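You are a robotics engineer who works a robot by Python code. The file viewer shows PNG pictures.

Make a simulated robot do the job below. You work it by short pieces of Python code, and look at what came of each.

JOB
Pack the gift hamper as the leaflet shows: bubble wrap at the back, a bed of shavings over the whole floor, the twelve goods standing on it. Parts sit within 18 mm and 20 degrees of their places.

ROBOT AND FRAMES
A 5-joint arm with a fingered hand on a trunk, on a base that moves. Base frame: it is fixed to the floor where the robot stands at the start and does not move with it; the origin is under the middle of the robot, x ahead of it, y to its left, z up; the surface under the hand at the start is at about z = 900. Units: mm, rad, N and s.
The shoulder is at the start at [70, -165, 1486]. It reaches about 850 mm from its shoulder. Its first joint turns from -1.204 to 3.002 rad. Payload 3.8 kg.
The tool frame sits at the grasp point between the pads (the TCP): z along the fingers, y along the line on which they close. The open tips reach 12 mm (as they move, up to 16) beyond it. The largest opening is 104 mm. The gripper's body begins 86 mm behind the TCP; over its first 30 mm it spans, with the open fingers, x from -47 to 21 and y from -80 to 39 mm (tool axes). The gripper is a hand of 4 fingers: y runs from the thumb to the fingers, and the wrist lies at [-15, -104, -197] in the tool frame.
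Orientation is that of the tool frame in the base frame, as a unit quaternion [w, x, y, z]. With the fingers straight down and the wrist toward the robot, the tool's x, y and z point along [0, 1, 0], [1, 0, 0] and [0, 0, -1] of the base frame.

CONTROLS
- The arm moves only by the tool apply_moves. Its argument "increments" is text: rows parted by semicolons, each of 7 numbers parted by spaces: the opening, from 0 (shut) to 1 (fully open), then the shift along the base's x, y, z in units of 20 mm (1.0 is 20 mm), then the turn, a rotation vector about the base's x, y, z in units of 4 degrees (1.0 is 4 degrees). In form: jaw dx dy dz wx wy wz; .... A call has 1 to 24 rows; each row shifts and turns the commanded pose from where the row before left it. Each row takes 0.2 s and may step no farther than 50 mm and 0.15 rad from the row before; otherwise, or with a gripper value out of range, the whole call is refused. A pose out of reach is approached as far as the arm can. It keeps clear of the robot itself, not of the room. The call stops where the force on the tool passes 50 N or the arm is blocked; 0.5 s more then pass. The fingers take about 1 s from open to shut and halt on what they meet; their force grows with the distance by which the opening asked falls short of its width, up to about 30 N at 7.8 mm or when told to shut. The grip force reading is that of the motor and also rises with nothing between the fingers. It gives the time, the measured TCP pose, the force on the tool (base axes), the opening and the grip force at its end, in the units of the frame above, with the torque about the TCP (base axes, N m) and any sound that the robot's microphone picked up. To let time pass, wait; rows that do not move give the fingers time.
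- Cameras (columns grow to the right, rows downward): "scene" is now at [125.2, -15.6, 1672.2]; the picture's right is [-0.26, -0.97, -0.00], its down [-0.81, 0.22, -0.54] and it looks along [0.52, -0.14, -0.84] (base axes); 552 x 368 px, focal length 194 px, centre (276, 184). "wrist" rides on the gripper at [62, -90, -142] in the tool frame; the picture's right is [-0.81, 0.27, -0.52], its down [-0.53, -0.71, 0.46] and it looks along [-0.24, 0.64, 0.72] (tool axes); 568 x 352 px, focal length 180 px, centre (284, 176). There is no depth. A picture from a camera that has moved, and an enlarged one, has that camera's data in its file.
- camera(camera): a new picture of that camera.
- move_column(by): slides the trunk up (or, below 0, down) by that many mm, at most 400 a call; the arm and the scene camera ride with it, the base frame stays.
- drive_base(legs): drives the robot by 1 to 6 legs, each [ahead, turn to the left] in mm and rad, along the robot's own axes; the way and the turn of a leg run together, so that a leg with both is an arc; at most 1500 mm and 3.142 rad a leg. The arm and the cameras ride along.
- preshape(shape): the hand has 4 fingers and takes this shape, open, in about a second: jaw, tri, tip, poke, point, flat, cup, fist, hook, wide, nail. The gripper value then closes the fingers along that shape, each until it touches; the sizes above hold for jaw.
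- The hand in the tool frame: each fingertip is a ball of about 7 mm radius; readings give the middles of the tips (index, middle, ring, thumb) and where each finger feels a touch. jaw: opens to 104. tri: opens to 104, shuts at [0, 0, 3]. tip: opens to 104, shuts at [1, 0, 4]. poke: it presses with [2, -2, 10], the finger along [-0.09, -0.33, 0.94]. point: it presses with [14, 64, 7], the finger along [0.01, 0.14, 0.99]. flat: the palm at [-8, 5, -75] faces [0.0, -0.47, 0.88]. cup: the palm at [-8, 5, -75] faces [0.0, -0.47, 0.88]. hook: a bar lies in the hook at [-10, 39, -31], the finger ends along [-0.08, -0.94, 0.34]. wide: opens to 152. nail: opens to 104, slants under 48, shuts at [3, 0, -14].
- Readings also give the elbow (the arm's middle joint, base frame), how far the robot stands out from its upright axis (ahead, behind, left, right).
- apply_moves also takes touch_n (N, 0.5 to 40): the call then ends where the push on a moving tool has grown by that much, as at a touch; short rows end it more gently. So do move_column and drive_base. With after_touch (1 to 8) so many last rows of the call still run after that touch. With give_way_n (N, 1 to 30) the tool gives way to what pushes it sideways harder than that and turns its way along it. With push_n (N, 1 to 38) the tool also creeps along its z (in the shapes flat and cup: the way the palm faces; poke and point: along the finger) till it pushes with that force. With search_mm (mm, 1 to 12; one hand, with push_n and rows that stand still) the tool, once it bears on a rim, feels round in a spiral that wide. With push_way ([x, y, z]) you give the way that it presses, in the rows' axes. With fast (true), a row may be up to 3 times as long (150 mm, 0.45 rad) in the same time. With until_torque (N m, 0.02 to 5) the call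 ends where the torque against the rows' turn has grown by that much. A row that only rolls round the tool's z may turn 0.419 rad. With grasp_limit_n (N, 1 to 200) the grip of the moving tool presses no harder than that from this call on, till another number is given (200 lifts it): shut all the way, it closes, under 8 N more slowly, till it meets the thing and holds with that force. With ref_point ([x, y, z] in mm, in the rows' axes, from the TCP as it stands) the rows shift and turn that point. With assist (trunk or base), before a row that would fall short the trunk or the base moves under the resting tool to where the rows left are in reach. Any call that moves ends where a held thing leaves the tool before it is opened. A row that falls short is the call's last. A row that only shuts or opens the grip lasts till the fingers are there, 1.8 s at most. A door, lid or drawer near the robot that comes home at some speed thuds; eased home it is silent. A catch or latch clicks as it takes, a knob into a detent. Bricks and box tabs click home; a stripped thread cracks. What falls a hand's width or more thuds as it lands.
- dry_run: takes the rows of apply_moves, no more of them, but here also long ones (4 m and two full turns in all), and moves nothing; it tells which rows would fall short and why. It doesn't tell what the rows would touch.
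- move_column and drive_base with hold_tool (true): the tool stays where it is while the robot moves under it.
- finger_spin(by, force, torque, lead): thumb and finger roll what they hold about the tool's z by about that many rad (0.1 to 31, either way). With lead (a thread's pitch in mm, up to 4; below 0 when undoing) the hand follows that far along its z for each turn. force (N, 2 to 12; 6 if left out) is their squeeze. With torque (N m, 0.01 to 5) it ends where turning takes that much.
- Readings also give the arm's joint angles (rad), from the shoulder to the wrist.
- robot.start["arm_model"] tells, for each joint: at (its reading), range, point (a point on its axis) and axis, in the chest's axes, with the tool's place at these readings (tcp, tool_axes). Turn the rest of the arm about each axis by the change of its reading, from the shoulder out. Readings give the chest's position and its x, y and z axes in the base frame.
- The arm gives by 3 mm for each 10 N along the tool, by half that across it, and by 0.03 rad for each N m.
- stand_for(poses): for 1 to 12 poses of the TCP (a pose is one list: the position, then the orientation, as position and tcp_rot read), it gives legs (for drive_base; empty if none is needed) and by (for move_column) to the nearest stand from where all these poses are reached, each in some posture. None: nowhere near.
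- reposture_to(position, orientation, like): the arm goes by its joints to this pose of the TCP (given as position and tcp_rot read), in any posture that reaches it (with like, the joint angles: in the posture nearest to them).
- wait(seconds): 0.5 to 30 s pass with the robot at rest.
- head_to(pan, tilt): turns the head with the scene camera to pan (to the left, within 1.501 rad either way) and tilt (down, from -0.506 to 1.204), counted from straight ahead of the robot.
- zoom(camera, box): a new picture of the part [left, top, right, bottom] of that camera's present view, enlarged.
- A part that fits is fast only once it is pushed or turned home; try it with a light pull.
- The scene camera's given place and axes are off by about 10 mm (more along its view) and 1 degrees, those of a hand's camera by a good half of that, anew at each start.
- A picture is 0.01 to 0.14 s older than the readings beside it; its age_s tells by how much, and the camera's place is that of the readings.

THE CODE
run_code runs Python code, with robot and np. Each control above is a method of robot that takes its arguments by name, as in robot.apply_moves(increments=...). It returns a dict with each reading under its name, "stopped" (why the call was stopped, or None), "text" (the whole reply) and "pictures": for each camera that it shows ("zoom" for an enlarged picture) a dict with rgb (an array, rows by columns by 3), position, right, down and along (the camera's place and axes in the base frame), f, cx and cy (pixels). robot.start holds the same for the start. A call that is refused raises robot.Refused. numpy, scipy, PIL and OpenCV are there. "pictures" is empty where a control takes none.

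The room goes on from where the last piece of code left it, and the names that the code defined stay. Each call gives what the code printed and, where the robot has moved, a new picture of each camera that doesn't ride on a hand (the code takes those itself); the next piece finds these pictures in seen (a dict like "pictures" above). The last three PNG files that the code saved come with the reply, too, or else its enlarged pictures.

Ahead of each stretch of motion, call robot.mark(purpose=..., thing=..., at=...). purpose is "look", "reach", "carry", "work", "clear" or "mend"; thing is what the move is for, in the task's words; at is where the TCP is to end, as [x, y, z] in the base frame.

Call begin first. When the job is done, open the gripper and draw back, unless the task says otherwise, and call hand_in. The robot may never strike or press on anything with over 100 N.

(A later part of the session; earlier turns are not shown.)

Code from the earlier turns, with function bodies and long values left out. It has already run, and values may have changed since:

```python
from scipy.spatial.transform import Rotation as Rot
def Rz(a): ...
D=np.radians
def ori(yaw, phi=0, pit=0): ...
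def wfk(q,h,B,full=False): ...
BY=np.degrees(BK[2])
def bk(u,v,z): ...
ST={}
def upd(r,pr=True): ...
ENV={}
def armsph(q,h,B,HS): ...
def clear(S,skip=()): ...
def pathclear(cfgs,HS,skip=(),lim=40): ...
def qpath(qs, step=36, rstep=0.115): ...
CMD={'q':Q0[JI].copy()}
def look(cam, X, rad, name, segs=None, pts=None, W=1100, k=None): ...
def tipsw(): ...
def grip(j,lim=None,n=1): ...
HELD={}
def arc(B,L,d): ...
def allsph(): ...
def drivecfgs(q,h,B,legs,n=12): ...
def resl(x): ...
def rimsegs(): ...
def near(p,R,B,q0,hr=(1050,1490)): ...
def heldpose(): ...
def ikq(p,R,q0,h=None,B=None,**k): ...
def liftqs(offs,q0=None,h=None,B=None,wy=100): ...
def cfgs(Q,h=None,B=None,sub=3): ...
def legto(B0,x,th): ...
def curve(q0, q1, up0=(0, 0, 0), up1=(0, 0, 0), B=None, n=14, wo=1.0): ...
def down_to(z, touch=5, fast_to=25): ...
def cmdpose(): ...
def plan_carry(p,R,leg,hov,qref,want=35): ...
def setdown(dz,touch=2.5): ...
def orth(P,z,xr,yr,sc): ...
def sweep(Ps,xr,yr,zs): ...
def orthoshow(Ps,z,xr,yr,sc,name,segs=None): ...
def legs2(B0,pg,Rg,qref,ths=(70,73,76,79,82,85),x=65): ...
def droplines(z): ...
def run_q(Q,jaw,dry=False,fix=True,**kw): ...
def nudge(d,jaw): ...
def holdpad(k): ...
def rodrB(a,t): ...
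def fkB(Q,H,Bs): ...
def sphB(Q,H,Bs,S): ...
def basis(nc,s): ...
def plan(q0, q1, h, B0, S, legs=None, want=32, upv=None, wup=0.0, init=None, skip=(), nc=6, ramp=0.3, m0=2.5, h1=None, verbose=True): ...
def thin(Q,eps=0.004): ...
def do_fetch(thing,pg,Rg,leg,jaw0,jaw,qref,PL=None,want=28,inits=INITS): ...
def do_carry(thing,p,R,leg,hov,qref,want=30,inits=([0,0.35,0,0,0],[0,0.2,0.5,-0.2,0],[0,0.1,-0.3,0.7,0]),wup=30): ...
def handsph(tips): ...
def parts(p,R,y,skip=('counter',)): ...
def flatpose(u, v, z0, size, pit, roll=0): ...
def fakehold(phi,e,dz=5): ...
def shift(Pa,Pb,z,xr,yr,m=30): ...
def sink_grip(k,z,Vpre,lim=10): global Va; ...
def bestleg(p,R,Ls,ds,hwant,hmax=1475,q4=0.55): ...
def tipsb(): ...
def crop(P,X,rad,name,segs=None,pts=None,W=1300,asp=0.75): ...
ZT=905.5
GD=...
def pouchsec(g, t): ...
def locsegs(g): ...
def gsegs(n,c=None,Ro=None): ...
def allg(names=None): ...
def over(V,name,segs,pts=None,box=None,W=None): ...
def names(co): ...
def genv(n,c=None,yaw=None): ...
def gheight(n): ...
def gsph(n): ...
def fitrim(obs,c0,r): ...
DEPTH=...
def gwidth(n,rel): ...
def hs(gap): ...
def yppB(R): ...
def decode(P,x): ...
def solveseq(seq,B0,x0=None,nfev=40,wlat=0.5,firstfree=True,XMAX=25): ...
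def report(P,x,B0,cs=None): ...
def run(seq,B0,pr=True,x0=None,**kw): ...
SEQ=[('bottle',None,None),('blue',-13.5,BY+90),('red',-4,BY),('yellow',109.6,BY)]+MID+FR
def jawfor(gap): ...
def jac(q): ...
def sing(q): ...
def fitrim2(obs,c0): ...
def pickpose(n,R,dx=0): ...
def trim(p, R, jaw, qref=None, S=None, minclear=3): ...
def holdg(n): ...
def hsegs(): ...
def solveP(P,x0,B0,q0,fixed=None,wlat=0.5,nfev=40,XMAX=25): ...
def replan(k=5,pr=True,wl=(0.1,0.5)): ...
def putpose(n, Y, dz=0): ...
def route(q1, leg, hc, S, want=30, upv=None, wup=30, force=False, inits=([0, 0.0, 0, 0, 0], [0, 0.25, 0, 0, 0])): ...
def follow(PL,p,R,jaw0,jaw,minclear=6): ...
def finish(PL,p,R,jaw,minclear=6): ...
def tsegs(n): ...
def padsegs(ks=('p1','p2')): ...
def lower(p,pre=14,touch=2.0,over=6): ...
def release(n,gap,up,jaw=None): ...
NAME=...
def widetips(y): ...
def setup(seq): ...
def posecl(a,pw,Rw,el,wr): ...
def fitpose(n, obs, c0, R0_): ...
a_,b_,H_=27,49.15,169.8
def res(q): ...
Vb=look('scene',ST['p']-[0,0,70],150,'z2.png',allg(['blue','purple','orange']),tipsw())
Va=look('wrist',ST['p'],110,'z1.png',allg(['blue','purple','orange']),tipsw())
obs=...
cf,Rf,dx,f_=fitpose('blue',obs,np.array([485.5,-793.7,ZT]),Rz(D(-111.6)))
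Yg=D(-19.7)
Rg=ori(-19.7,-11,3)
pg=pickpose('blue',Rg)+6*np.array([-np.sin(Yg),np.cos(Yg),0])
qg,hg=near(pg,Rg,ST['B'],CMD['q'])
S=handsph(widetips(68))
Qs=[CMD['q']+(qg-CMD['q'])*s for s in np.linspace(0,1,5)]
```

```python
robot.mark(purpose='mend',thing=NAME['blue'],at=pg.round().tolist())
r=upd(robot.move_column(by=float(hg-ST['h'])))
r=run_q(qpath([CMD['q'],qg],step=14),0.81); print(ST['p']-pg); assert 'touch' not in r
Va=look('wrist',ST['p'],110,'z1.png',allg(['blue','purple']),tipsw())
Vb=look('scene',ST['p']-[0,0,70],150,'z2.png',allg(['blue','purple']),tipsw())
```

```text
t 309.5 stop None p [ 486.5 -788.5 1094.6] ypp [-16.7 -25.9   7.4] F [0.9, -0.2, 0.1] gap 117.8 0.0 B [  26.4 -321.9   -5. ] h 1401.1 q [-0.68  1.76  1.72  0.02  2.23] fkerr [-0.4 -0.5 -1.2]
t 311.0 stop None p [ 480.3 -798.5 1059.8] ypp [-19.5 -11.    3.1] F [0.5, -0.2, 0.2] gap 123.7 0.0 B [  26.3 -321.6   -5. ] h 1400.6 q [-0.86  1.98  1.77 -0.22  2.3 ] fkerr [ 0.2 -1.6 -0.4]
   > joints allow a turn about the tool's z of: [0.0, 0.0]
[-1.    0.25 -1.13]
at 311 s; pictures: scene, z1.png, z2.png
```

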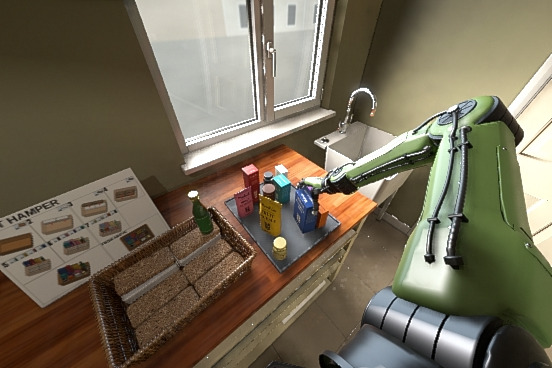

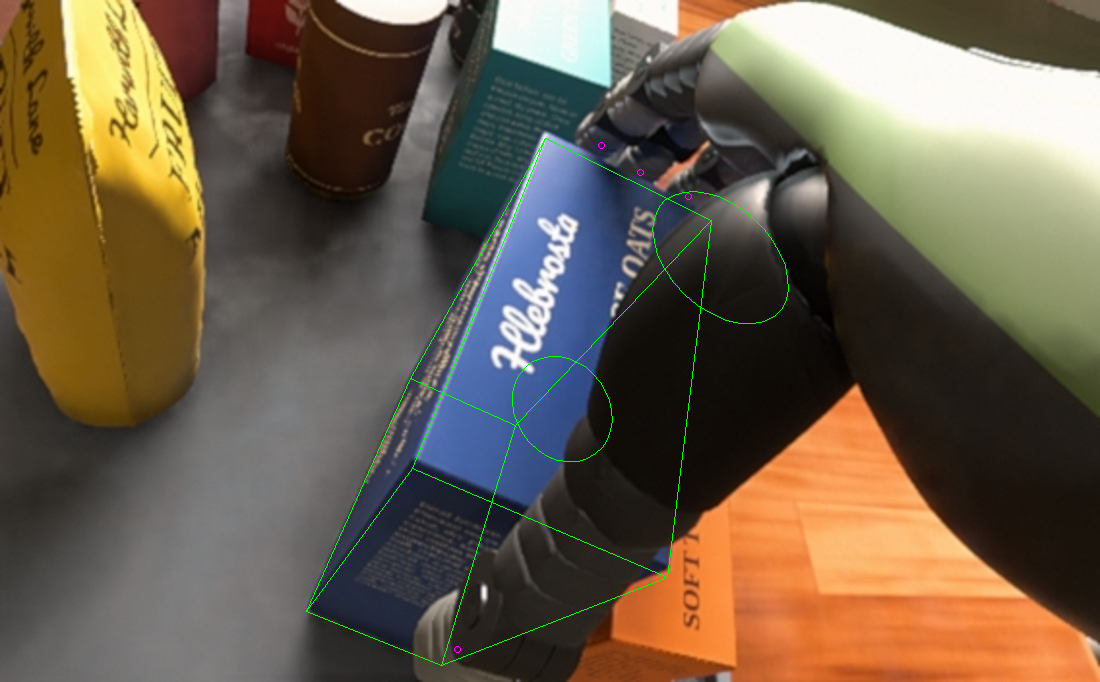

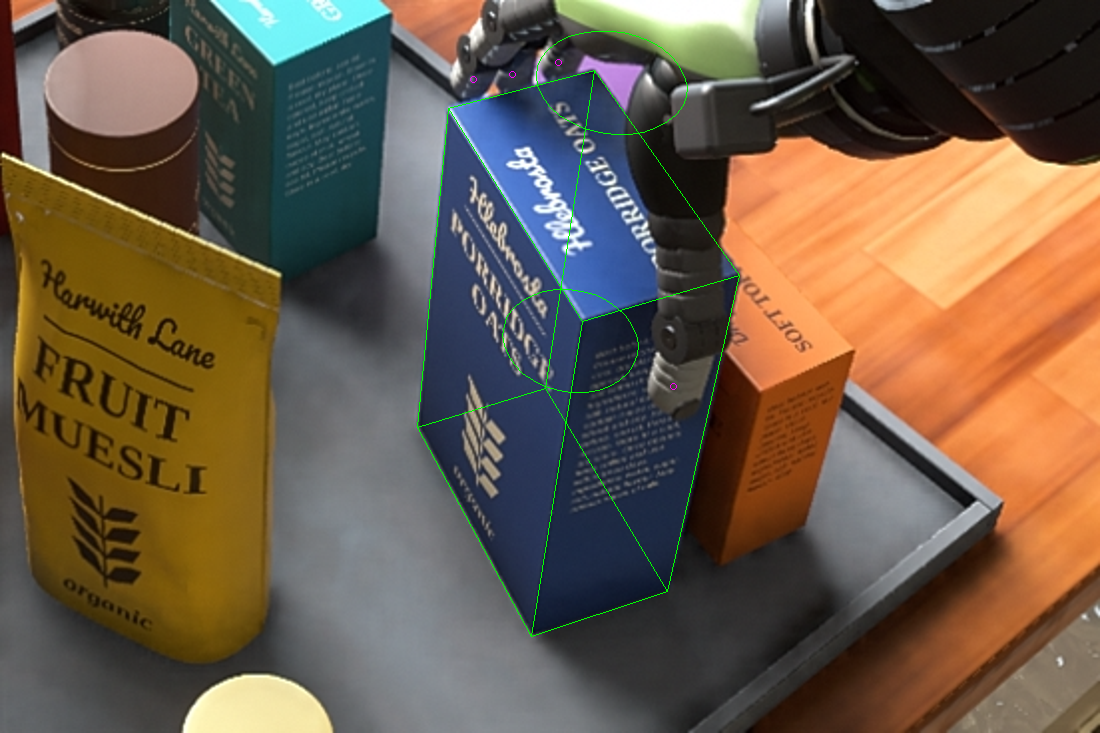

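```python
r=grip(0,22,7); holdg('blue')
Va=look('wrist',ST['p'],110,'z1.png',hsegs(),tipsw())
Vb=look('scene',ST['p']-[0,0,70],150,'z2.png',hsegs(),tipsw())
```

```text
t 313.1 stop None p [ 481.2 -798.  1061.3] ypp [-19.3 -11.1   3.2] F [-1.0, -1.2, 7.1] gap 92.7 22.3 B [  24.5 -321.7   -5. ] h 1401.5 q [-0.85  1.98  1.77 -0.22  2.3 ] fkerr [ 1.3  0.1 -1.7]
   > mean force: [0.4, -0.45, 3.01]
   > touch: [[5.7, 49.9, -9.9], [-10.6, 48.9, 3.2], [-28.1, 49.0, 0.5], [1.8, -50.9, -17.4]]
   > joints allow a turn about the tool's z of: [0.0, 0.0]
   tips [[5.7, 57.1, 2.8], [-11.0, 53.7, 3.6], [-27.7, 54.1, -0.1], [-0.1, -58.5, 1.9]]
at 313 s; pictures: scene, z1.png, z2.png
```

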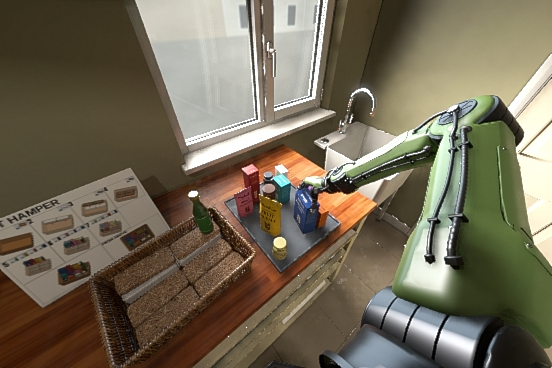

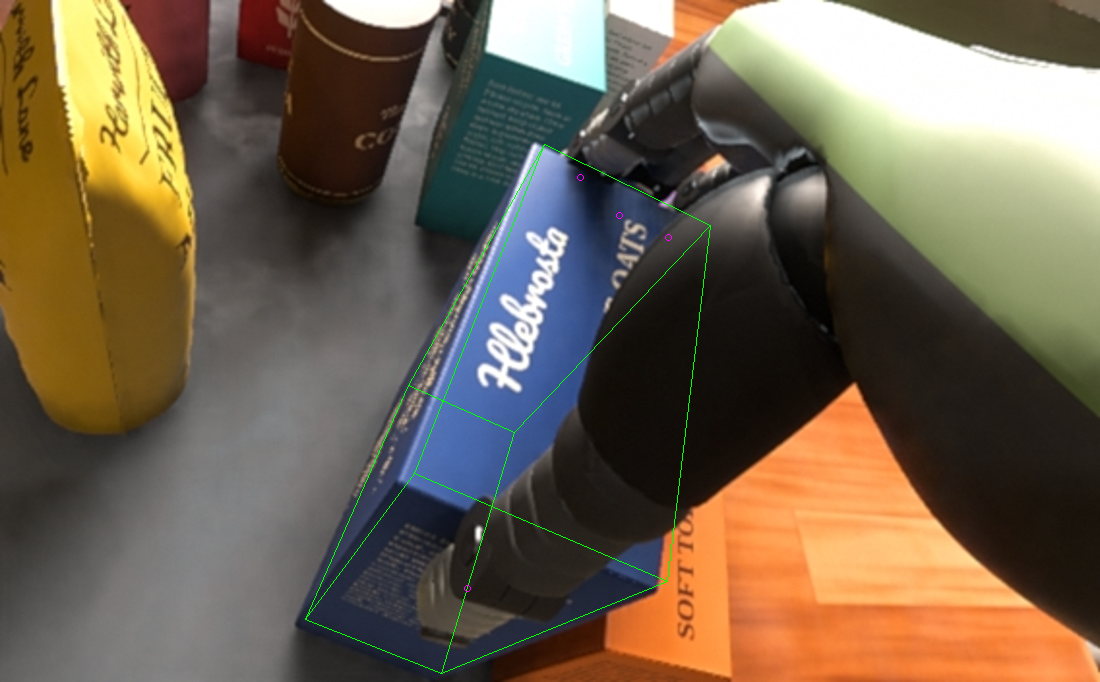

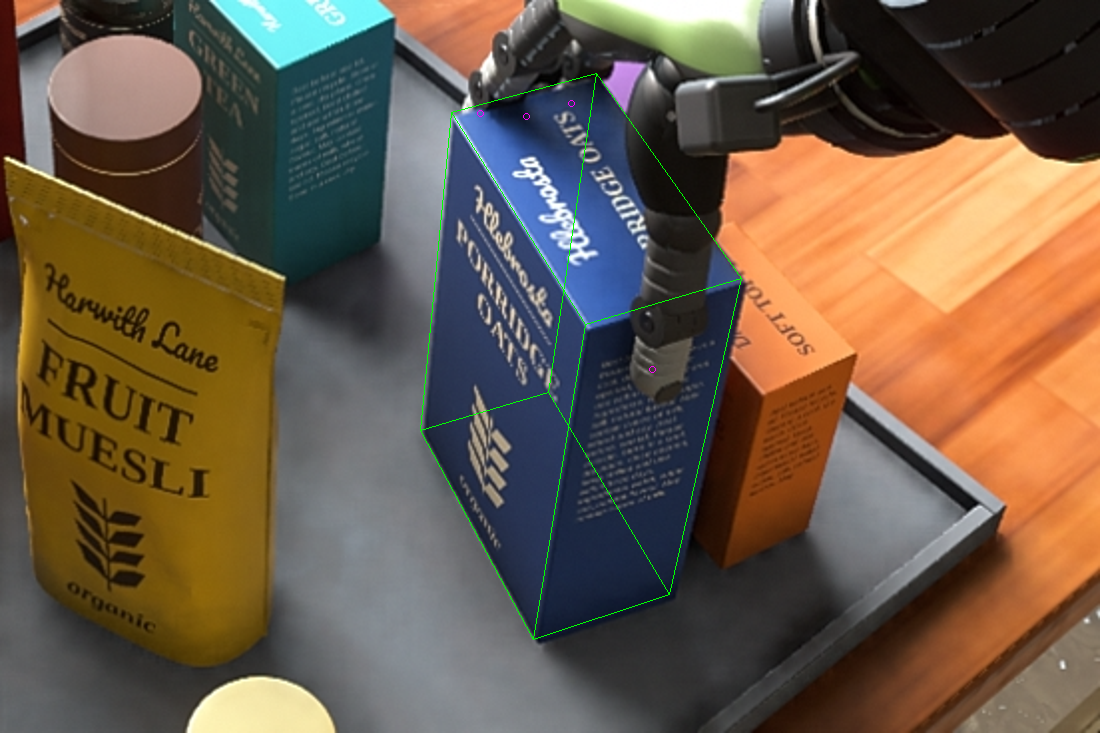

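```python
robot.mark(purpose='carry',thing=NAME['blue'],at=bk(81,121,1125).round().tolist())
r=upd(robot.move_column(by=20.)); print(r['fingertips'])
Va=look('wrist',ST['p'],110,'z1.png',hsegs(),tipsw())
Vb=look('scene',ST['p']-[0,0,70],150,'z2.png',hsegs()+allg(['purple']),tipsw())
```

```text
t 314.1 stop None p [ 479.4 -798.3 1080.3] ypp [-19.5 -11.1   3.2] F [-0.3, -0.2, -4.2] gap 99.6 21.8 B [  26.3 -320.8   -5. ] h 1420.3 q [-0.85  1.98  1.77 -0.22  2.29] fkerr [-0.4 -1.6  0.1]
   > touch: [[6.7, 50.1, -7.7], [-10.9, 49.2, 4.1], [-28.4, 49.0, 0.1], [1.1, -49.5, -14.0]]
[[5.9, 56.5, 3.6], [-11.0, 53.7, 3.6], [-27.7, 54.1, -0.1], [-0.1, -58.5, 1.9]]
at 314 s; pictures: scene, z1.png, z2.png
```

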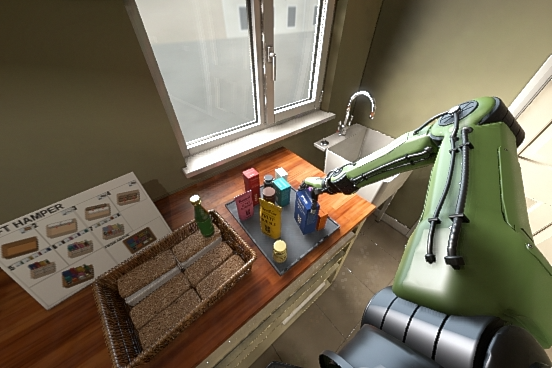

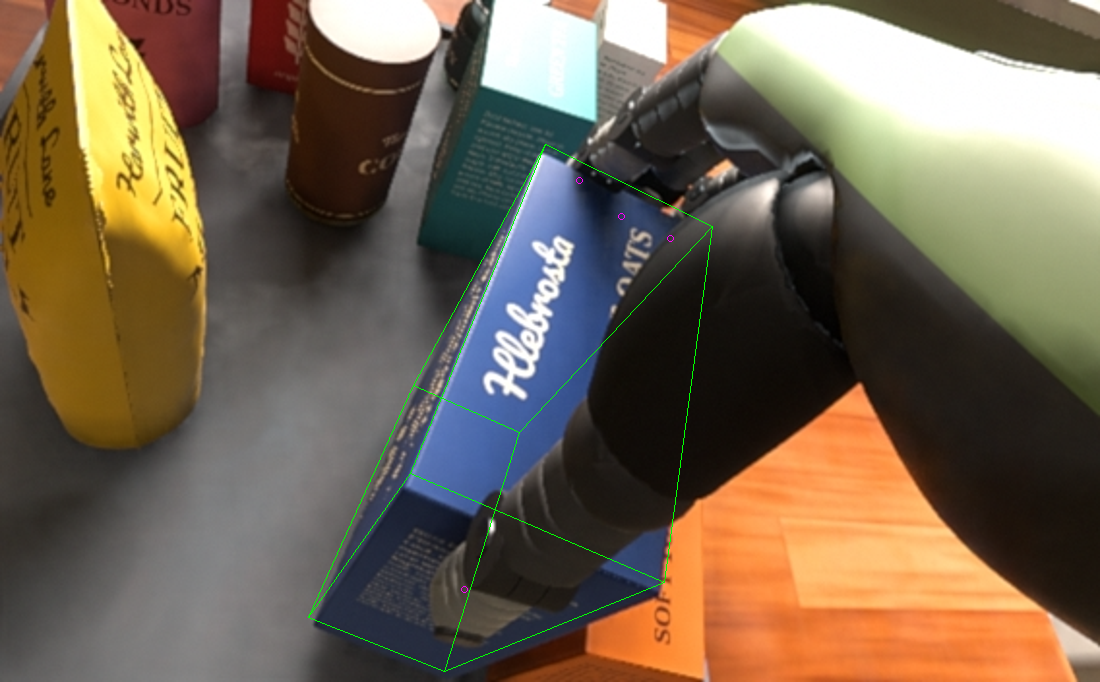

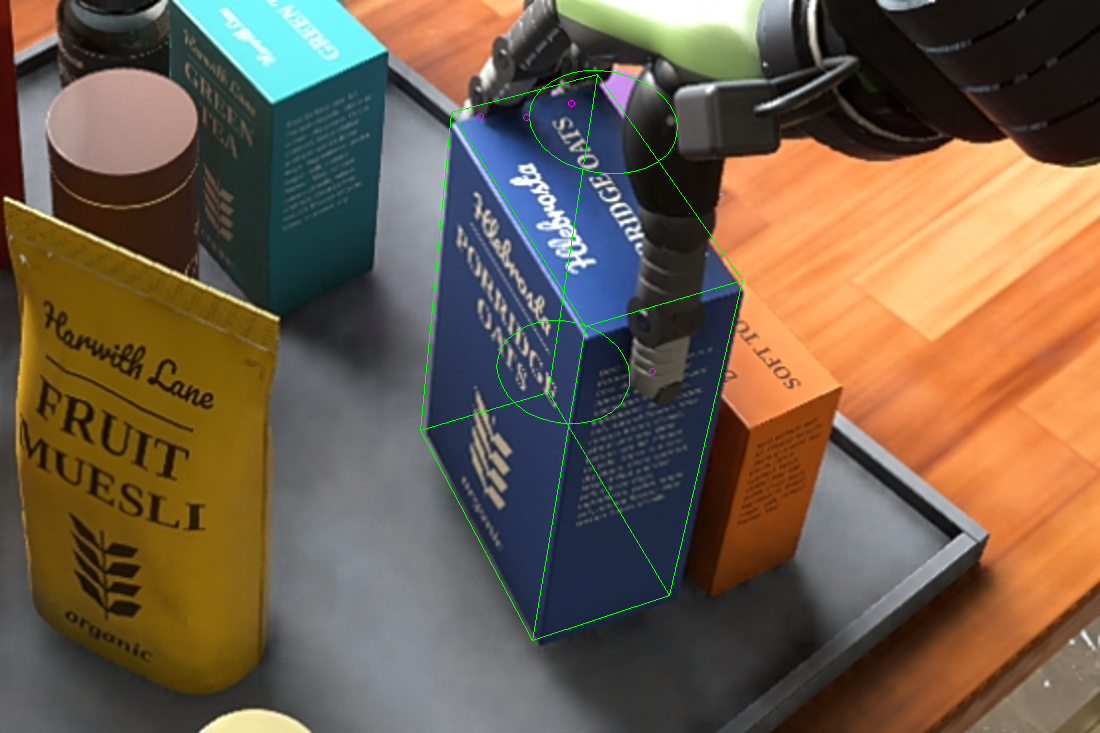

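```python
r=upd(robot.move_column(by=float(1485-ST['h']))); print(r['fingertips'])
HELD['c']=HELD['c']+ST['R'].T@[-1,0,-2.5]
Va=look('wrist',ST['p'],110,'z1.png',hsegs(),tipsw())
Vb=look('scene',ST['p']-[0,0,70],150,'z2.png',hsegs()+allg(['purple','orange']),tipsw())
leg,qp,Rp,Yp=replan(5)
p,R=putpose('blue',Yp); qp,hp=near(p,R,arc(ST['B'],*leg[0]),qp); print(leg,p,qp,hp)
PL=route(qp,leg,ST['h'],allsph(),upv=HELD['R'][:,2],wup=80,inits=([0,0.0,0,0,0],[0,0.15,-0.3,0.3,0.3]))
```

```text
t 315.4 stop None p [ 479.5 -799.9 1144.6] ypp [-19.4 -11.1   3. ] F [-0.6, 0.3, -4.3] gap 100.8 21.6 B [  27.2 -322.5   -5. ] h 1486.5 q [-0.86  1.98  1.77 -0.22  2.29] fkerr [-0.7 -1.  -1.1]
   > touch: [[7.2, 49.6, -5.4], [-10.8, 49.2, 3.8], [-28.1, 48.8, -0.4], [0.2, -50.4, -13.6]]
[[7.3, 57.3, 2.4], [-10.9, 52.9, 3.5], [-27.7, 54.1, -0.1], [-1.2, -59.2, 2.1]]
blue   put  ypp   95  -11    3 B    25  -324   51 h 1328 L   -2 lat   -0 q [-0.68  2.14  1.41  0.87  1.73] basket 10 112 own 22 2.3
red    pick ypp   -4  -36    1 B     2  -346   35 h 1274 L  -32 lat   -0 q [-0.69  1.68  0.56  0.98  2.57] pink 43 32 own 7 2.5
red    put  ypp    5  -36    1 B   -30  -374   47 h 1418 L  -42 lat   -0 q [-0.72  1.93  1.78 -0.29  2.86] blue 0 27 own 7 3.9
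yellow pick ypp  110  -21    3 B    26  -342   13 h 1236 L   64 lat   -0 q [-1.03  2.41  0.81  1.88  1.05] brown 44 100 own 14 7.0
yellow put  ypp    5  -21    3 B    25  -341   29 h 1427 L   -0 lat    1 q [-0.82  2.33  1.94 -0.4   2.89] bottle 23 31 own 14 8.1
[[-2.3370534183733507, 0.983880022404265]] [ 647.53 -186.69 1129.3 ] [-0.68  2.14  1.41  0.87  1.72] 1332.5243025416148
   drive as it stands {'purple': (1.4, 'sph93', '0/20'), 'orange': (14.0, 'sph82', '0/20'), 'yellow': (-12.3, 'sph77', '4/20'), 'brown': (21.6, 'sph92', '5/20'), 'teal': (47.2, 'sph93', '3/20'), 'pink': (2.8, 'sph92', '8/20'), 'basket': (-2.9, 'sph92', '14/20'), 'p1': (17.8, 'sph87', '11/20'), 'bottle': (-16.7, 'sph78', '12/20'), 'b1': (39.3, 'sph87', '11/20'), 'm1': (56.6, 'sph67', '11/20'), 'b2': (39.4, 'sph77', '17/20'), 'p2': (17.9, 'sph77', '17/20'), 'm2': (59.3, 'sph67', '20/20')}
   plan cost 2720 viol 0.1 qc [-0.8   2.29  1.36  0.27  2.53] of 62 {'purple': (0.9, 2), 'orange': (14.0, 0)} tilt 2.1065087187147737 zmax 1293.0
   plan cost 3612 viol 0.3 qc [-0.83  2.41  1.46  0.07  2.73] of 62 {'purple': (0.9, 2), 'orange': (14.0, 0)} tilt 2.7514878988305034 zmax 1289.0
at 315 s; pictures: scene, z1.png, z2.png
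```

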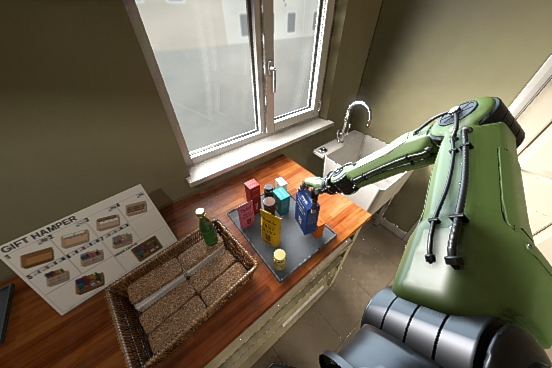

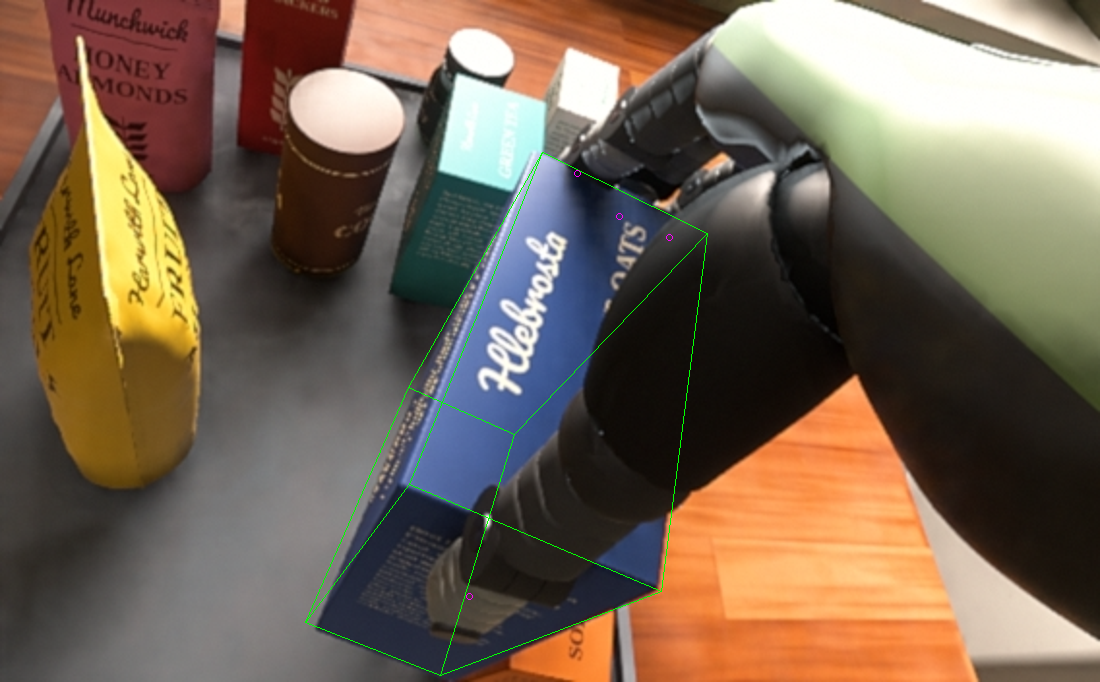

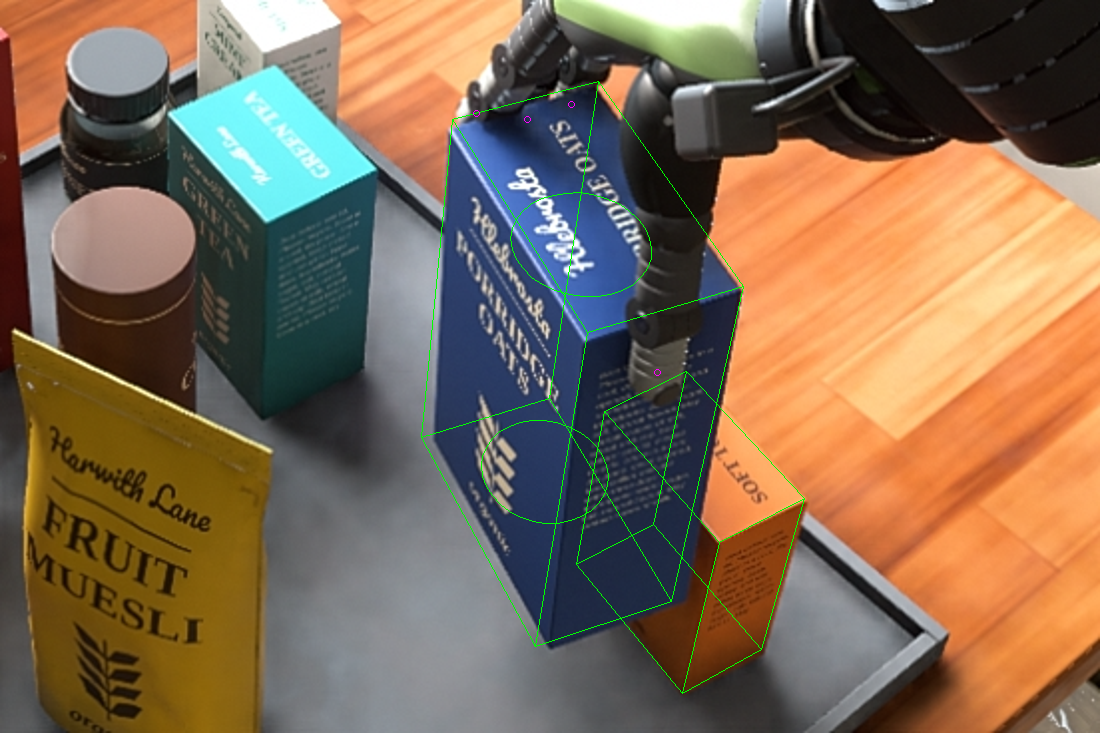

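```python
A0=look('wrist',ST['p'],110,'z1.png')
r=upd(robot.wait(seconds=1.5))
A1_=look('wrist',ST['p'],110,'z2.png')
import cv2
g0=cv2.cvtColor(A0['rgb'],cv2.COLOR_RGB2GRAY); g1=cv2.cvtColor(A1_['rgb'],cv2.COLOR_RGB2GRAY)
for nm,(x0,y0,x1,y1) in {'logo':(470,220,580,400),'lowtext':(350,530,425,620),'hand':(690,100,830,200)}.items():
    t=g0[y0:y1,x0:x1]; m=cv2.matchTemplate(g1[y0-15:y1+15,x0-15:x1+15],t,cv2.TM_CCOEFF_NORMED); print(nm,np.array(cv2.minMaxLoc(m)[3])-15,m.max().round(2))
Vb=look('scene',ST['p']-[0,0,70],150,'z3.png',hsegs(),tipsw())
```

```text
t 316.9 stop None p [ 479.9 -799.9 1145.1] ypp [-19.5 -11.1   3.2] F [0.4, 0.1, -4.7] gap 100.0 22.0 B [  27.3 -322.3   -5. ] h 1486.5 q [-0.85  1.98  1.77 -0.22  2.29] fkerr [-0.9 -1.6 -1.3]
   > mean force: [-0.06, 0.19, -4.29]
   > touch: [[7.8, 49.8, -7.8], [-10.4, 49.2, 4.3], [-28.4, 49.2, 1.1], [0.6, -50.5, -14.6]]
logo [ 3 -4] 0.95
lowtext [-7 -9] 0.68
hand [0 0] 0.98
at 317 s; pictures: scene, z1.png, z2.png, z3.png
```

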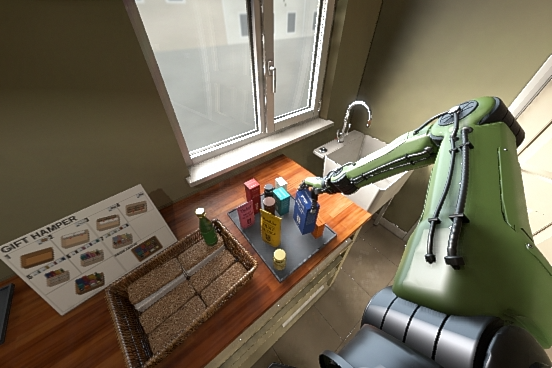

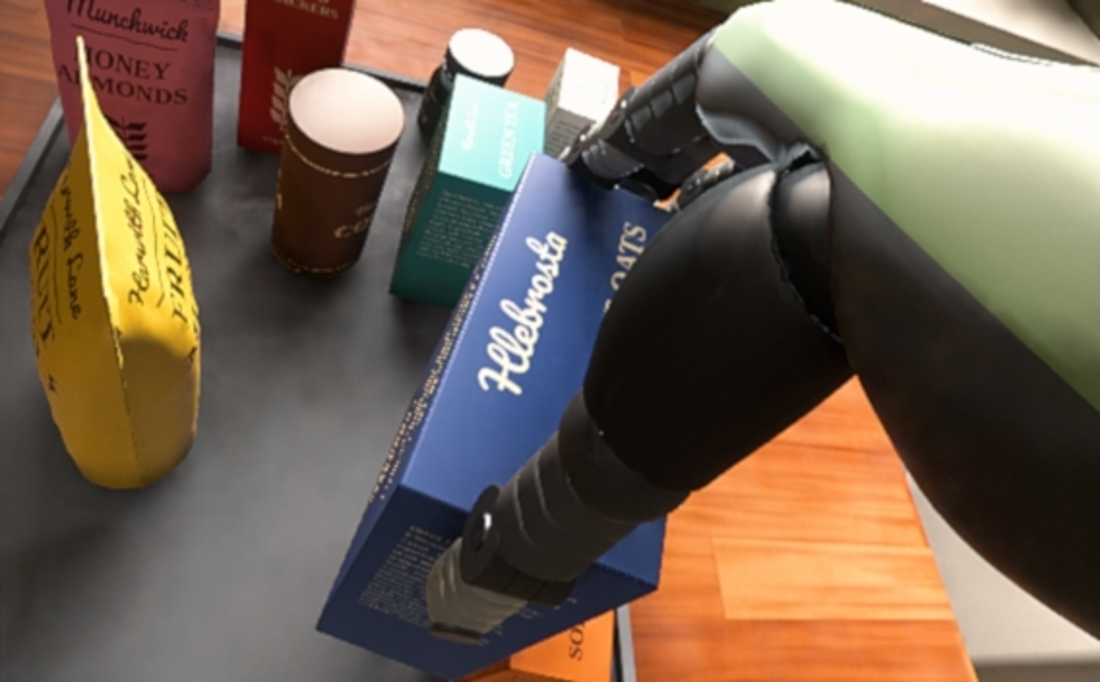

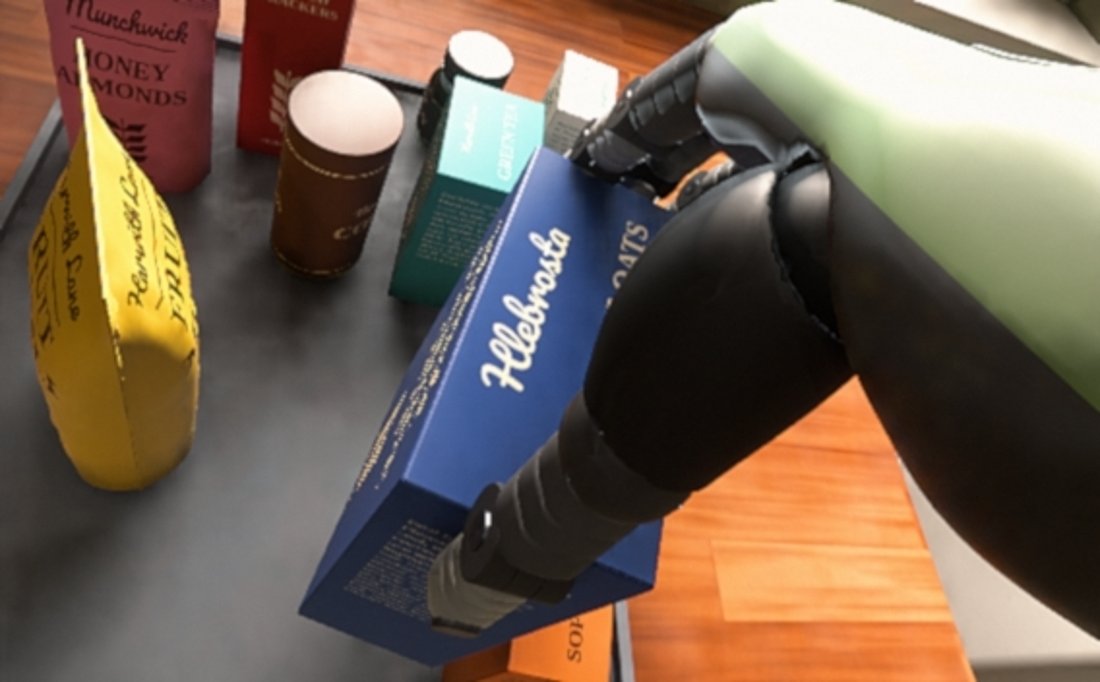

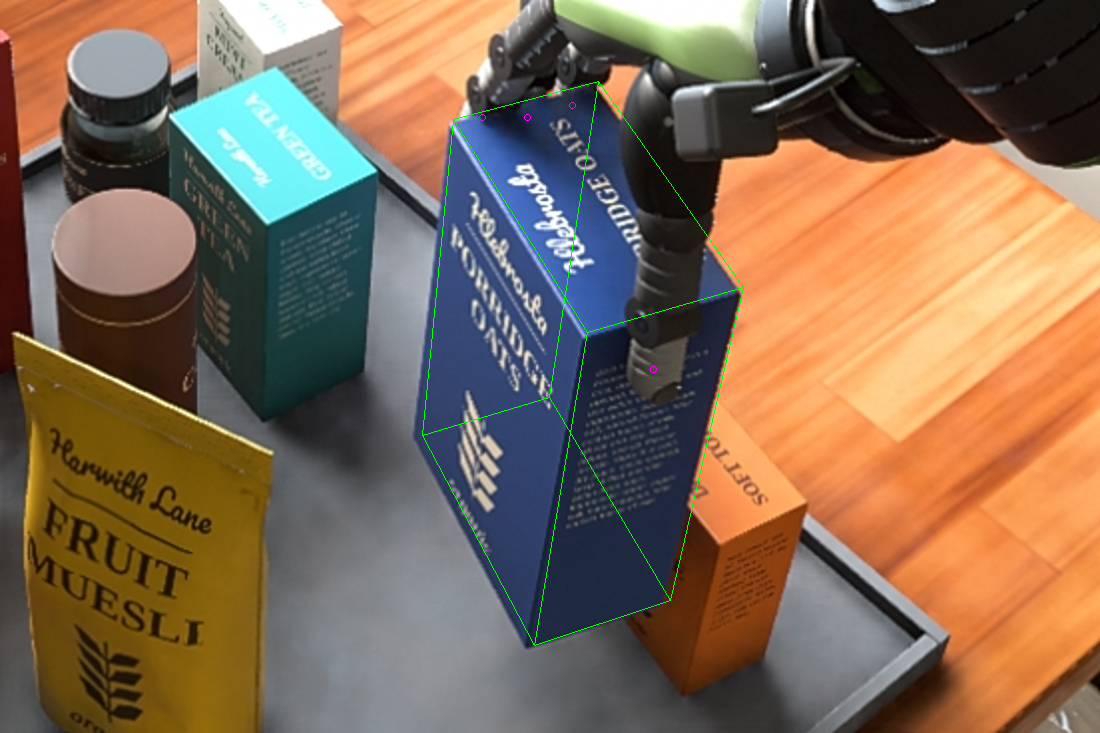

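```python
PL=route(qp,leg,ST['h'],allsph(),upv=HELD['R'][:,2],wup=80,want=45,inits=([0,0.0,0,0,0],[0,0.15,-0.3,0.3,0.3]))
print(PL['p'][::3].round())
Q1=qpath(thin(PL['Q1']),step=20,rstep=0.07); print(len(Q1),run_q(Q1,0,dry=True)); print(pathclear(cfgs(Q1),allsph(),lim=45))
print([wfk(q,ST['h'],ST['B'])[0].round().tolist() for q in Q1])
```

```text
drive as it stands {'purple': (1.6, 'sph93', '0/20'), 'orange': (14.2, 'sph82', '0/20'), 'yellow': (-12.3, 'sph77', '4/20'), 'brown': (21.7, 'sph92', '5/20'), 'teal': (47.2, 'sph93', '3/20'), 'pink': (2.7, 'sph92', '8/20'), 'basket': (-3.1, 'sph92', '14/20'), 'p1': (17.8, 'sph87', '11/20'), 'bottle': (-16.7, 'sph78', '12/20'), 'b1': (39.3, 'sph87', '11/20'), 'm1': (56.6, 'sph67', '11/20'), 'b2': (39.4, 'sph77', '17/20'), 'p2': (17.9, 'sph77', '17/20'), 'm2': (59.3, 'sph67', '20/20')}
   plan cost 2824 viol 0.4 qc [-0.72  2.16  1.34  0.34  2.32] of 62 {'purple': (1.2, 1), 'orange': (14.2, 0)} tilt 4.679920401628895 zmax 1298.0
   plan cost 3819 viol 0.3 qc [-0.83  2.42  1.37  0.17  2.73] of 62 {'purple': (1.1, 2), 'teal': (32.8, 11), 'orange': (14.2, 0)} tilt 2.23443626365484 zmax 1302.0
[[ 482. -799. 1147.]
 [ 494. -797. 1160.]
 [ 509. -795. 1180.]
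 [ 521. -795. 1199.]
 [ 531. -799. 1217.]
 [ 541. -808. 1234.]
 [ 552. -826. 1256.]
 [ 570. -859. 1298.]
 [ 628. -793. 1298.]
 [ 700. -682. 1298.]
 [ 751. -561. 1298.]
 [ 781. -432. 1298.]
 [ 788. -300. 1298.]
 [ 773. -169. 1298.]
 [ 749. -172. 1295.]
 [ 727. -173. 1293.]
 [ 711. -175. 1291.]
 [ 697. -177. 1290.]
 [ 682. -179. 1288.]
 [ 665. -183. 1285.]
 [ 650. -186. 1284.]]
12 every row is in reach
fingertips at the last pose, as now bent (base frame): [[625.0, -862.0, 1301.0], [622.0, -878.0, 1297.0], [619.0, -895.0, 1297.0], [513.0, -850.0, 1286.0]]
{'purple': (1.1, 'sph93', '2/33'), 'orange': (14.2, 'sph82', '0/33')}
[[482.0, -799.0, 1147.0], [490.0, -798.0, 1155.0], [502.0, -796.0, 1170.0], [513.0, -795.0, 1186.0], [523.0, -796.0, 1203.0], [533.0, -800.0, 1220.0], [541.0, -809.0, 1235.0], [549.0, -820.0, 1249.0], [556.0, -832.0, 1263.0], [562.0, -844.0, 1278.0], [568.0, -855.0, 1292.0], [570.0, -859.0, 1298.0]]
at 317 s; pictures: scene
```

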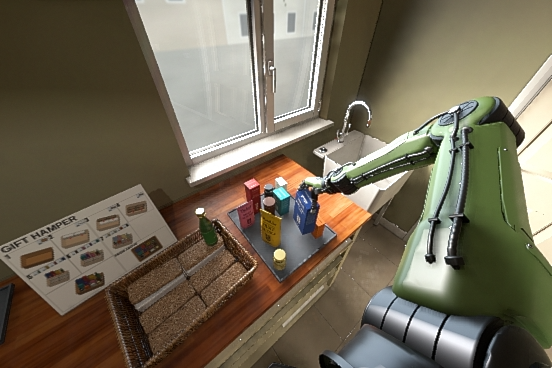

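```python
dq=liftqs([np.array([3.,10,2])])[1]-CMD['q']
w_=np.interp(np.arange(len(Q1)),[0,1,2,5,len(Q1)-1],[0,0.7,1,1,0]); Q1b=Q1+w_[:,None]*dq
print([ (round(clear(armsph(q,ST['h'],ST['B'],allsph()))['purple'][0])) for q in Q1b],pathclear(cfgs(Q1b),allsph(),lim=40))
robot.mark(purpose='carry',thing=NAME['blue'],at=p.round().tolist())
r=run_q(Q1b,0); assert not r['stopped'] and r['finger_gap']>85
Vb=look('scene',ST['p']-[0,0,70],170,'z3.png',hsegs()+allg(['purple','orange']),tipsw())
```

```text
wp [ 3. 10.  2.] 0.0 0.2 -0.1
[2, 8, 17, 26, 31, 32, 36, 46, 56, 70, 85, 90] {'purple': (1.6, 'sph93', '0/33'), 'orange': (14.2, 'sph82', '0/33')}
t 319.6 stop None p [ 569.5 -861.9 1297.1] ypp [ -7.9 -10.2   7.9] F [0.0, 0.1, -3.9] gap 100.1 22.5 B [  25.9 -323.4   -5. ] h 1488.0 q [-0.71  2.16  1.35  0.33  2.32] fkerr [ 2.2 -1.3 -1.1]
   > touch: [[7.3, 50.8, -6.8], [-10.9, 50.5, 4.2], [-28.4, 49.3, 0.9], [1.1, -49.8, -13.5]]
   > joints allow a turn about the tool's z of: [0.0, 0.0]
at 320 s; pictures: scene, z3.png
```

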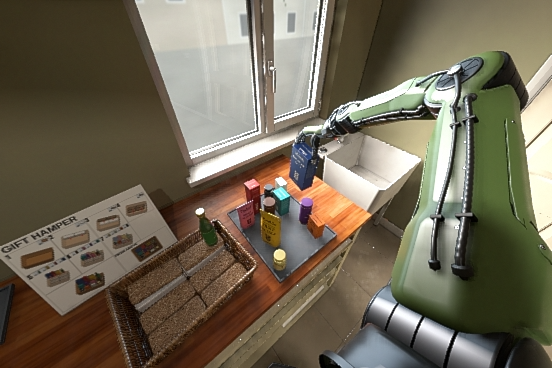

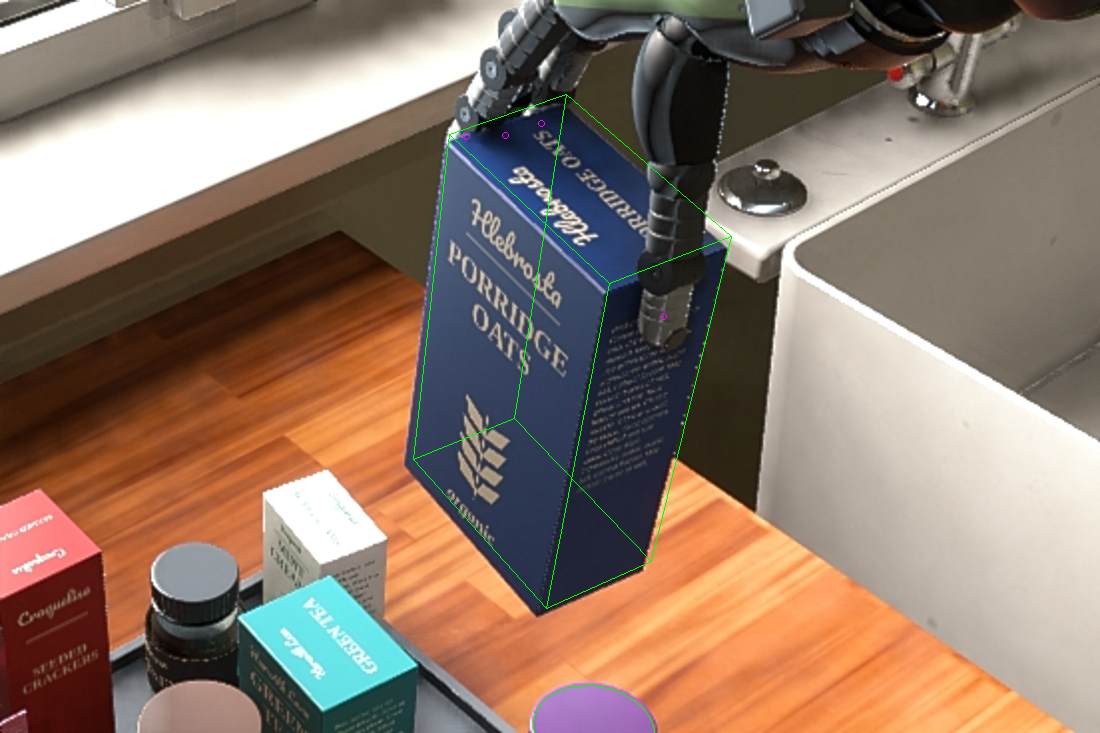

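```python
STEP=dict(step=26,rstep=0.09)
def finish(PL,p,R,jaw,minclear=6):
    q2,h2=near(p,R,ST['B'],PL['q1']); print('   q2',q2,'h',h2); assert np.abs(q2-PL['q1']).max()<0.25
    Q=PL['Q2']+np.linspace(0,1,len(PL['Q2']))[:,None]*(q2-PL['q1']); Q=qpath(thin(Q),**(STEP if HELD else {}))
    c3=pathclear(cfgs(Q),PL['S'],lim=25); print('   arm path',len(Q),c3)
    assert min([v[0] for v in c3.values()]+[99])>minclear
    t=run_q(Q,jaw,dry=True); assert t.startswith('every row'),t
    r=run_q(Q,jaw); assert not r['stopped']; print('   off',(ST['p']-p).round(1),'turn',np.degrees(Rot.from_matrix(ST['R']@R.T).as_rotvec()).round(1))
    return h2
leg=[[0.,leg[0][1]]]
print(pathclear(drivecfgs(CMD['q'],ST['h'],ST['B'],leg,30),allsph(),lim=70))
r=upd(robot.drive_base(legs=leg)); assert not r['stopped'] and r['finger_gap']>85
h2=finish(PL,p,R,0); heldpose()
Va=look('wrist',ST['p']-[0,0,100],150,'z1.png',hsegs()+padsegs())
Vb=look('scene',bk(81,121,1130),230,'z2.png',hsegs()+tsegs('blue')+padsegs()+gsegs('bottle'))
```

```text
{'red': (46.3, 'sph82', '9/30'), 'bottle': (44.3, 'sph67', '18/30')}
t 322.8 stop None p [ 774.3 -163.3 1296.9] ypp [ 49.1 -10.4   8.2] F [0.2, 0.6, -4.3] gap 100.0 22.2 B [  28.  -322.7   51.9] h 1487.6 q [-0.71  2.15  1.35  0.33  2.32] fkerr [ 0.   0.4 -0.7]
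   > touch: [[7.3, 51.4, -6.5], [-11.4, 49.7, 4.0], [-27.8, 50.1, 1.4], [-0.1, -48.5, -13.2]]
   q2 [-0.7   2.11  1.43  0.84  1.7 ] h 1350.3221600561055
   arm path 12 {}
t 325.6 stop None p [ 646.7 -188.7 1265.5] ypp [ 94.6 -11.2   3.4] F [0.2, 0.0, -4.5] gap 99.8 22.1 B [  27.5 -321.    51.9] h 1490.0 q [-0.7   2.1   1.43  0.84  1.69] fkerr [-0.2 -1.8 -1.1]
   > touch: [[6.3, 51.5, -6.8], [-10.5, 49.7, 4.5], [-28.3, 49.6, 0.8], [1.5, -48.4, -12.5]]
   > joints allow a turn about the tool's z of: [0.0, 0.0]
   off [ -0.8  -2.  136.2] turn [ 0.2  0.2 -0.3]
   held at u,v,z [  79.6  119.6 1107.2] yaw,pitch,roll [-0.3  0.1  0.2] lowest 1106.9
at 326 s; pictures: scene, z1.png, z2.png
```

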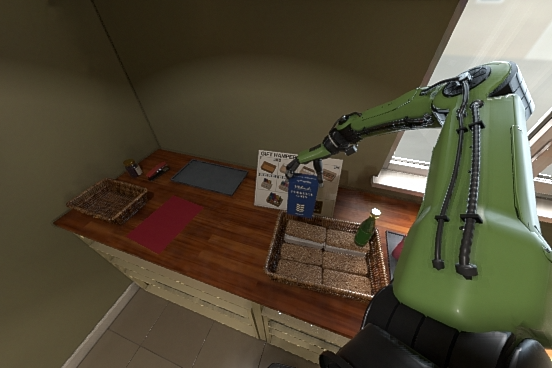

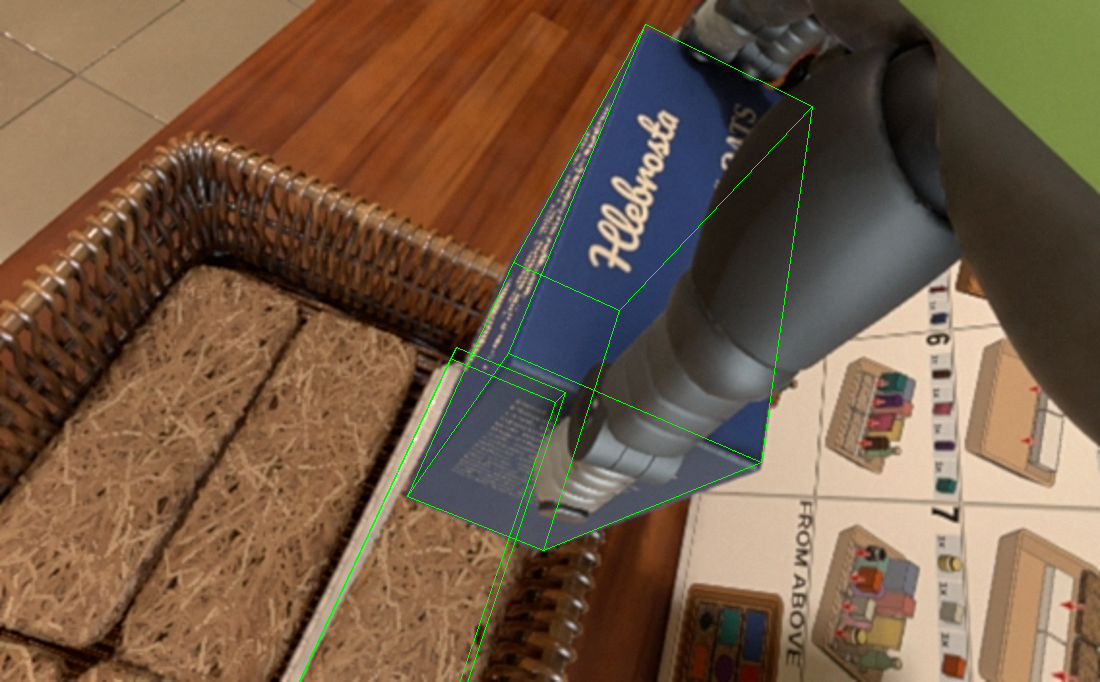

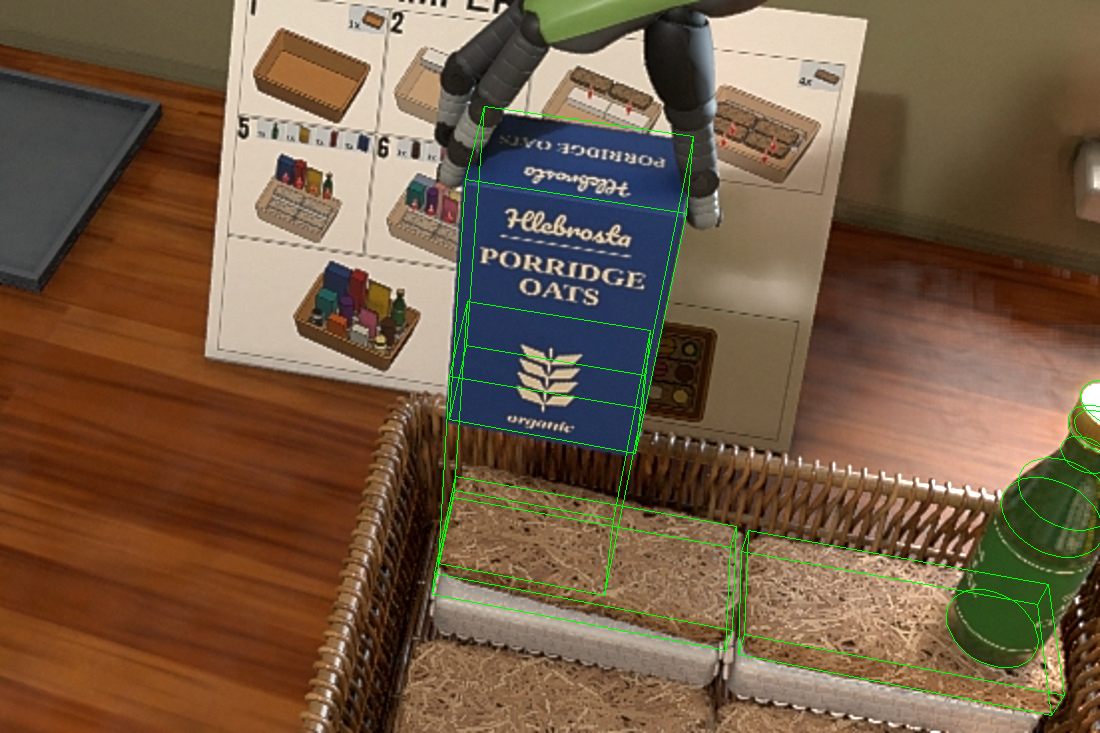

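```python
r=lower(p,pre=16,touch=4.0,over=6)
Va=look('wrist',ST['p']-[0,0,100],150,'z1.png',hsegs()+padsegs())
Vb=look('scene',bk(81,121,1040),170,'z2.png',hsegs()+padsegs())
```

```text
t 327.5 stop None p [ 646.7 -188.2 1145.8] ypp [ 94.6 -11.2   3.4] F [-0.6, -0.2, -4.8] gap 99.8 21.9 B [  26.4 -322.2   51.9] h 1368.1 q [-0.7   2.11  1.43  0.84  1.69] fkerr [ 0.7 -0.9 -0.1]
   > touch: [[5.7, 51.0, -6.3], [-11.2, 50.2, 3.6], [-27.7, 49.4, 1.0], [0.5, -49.4, -13.3]]
t 329.2 stop the force on the tool changed by as much as was asked; the commanded pose is now the measured one p [ 647.3 -187.9 1131.8] ypp [ 94.6 -11.2   3.4] F [-0.6, 0.0, -2.0] gap 100.3 21.6 B [  28.2 -321.6   51.9] h 1356.6 q [-0.71  2.1   1.43  0.84  1.69] fkerr [-0.  -0.1 -0.5]
   > touch: [[5.7, 51.4, -5.8], [-11.7, 49.6, 4.1], [-28.5, 50.5, 1.5], [-0.3, -49.4, -13.2]]
   > stopped: the force on the tool changed by as much as was asked; the commanded pose is now the measured one
   held at u,v,z [ 80.3 120.4 973.5] yaw,pitch,roll [-0.3  0.1  0.2] lowest 973.2
at 329 s; pictures: scene, z1.png, z2.png
```

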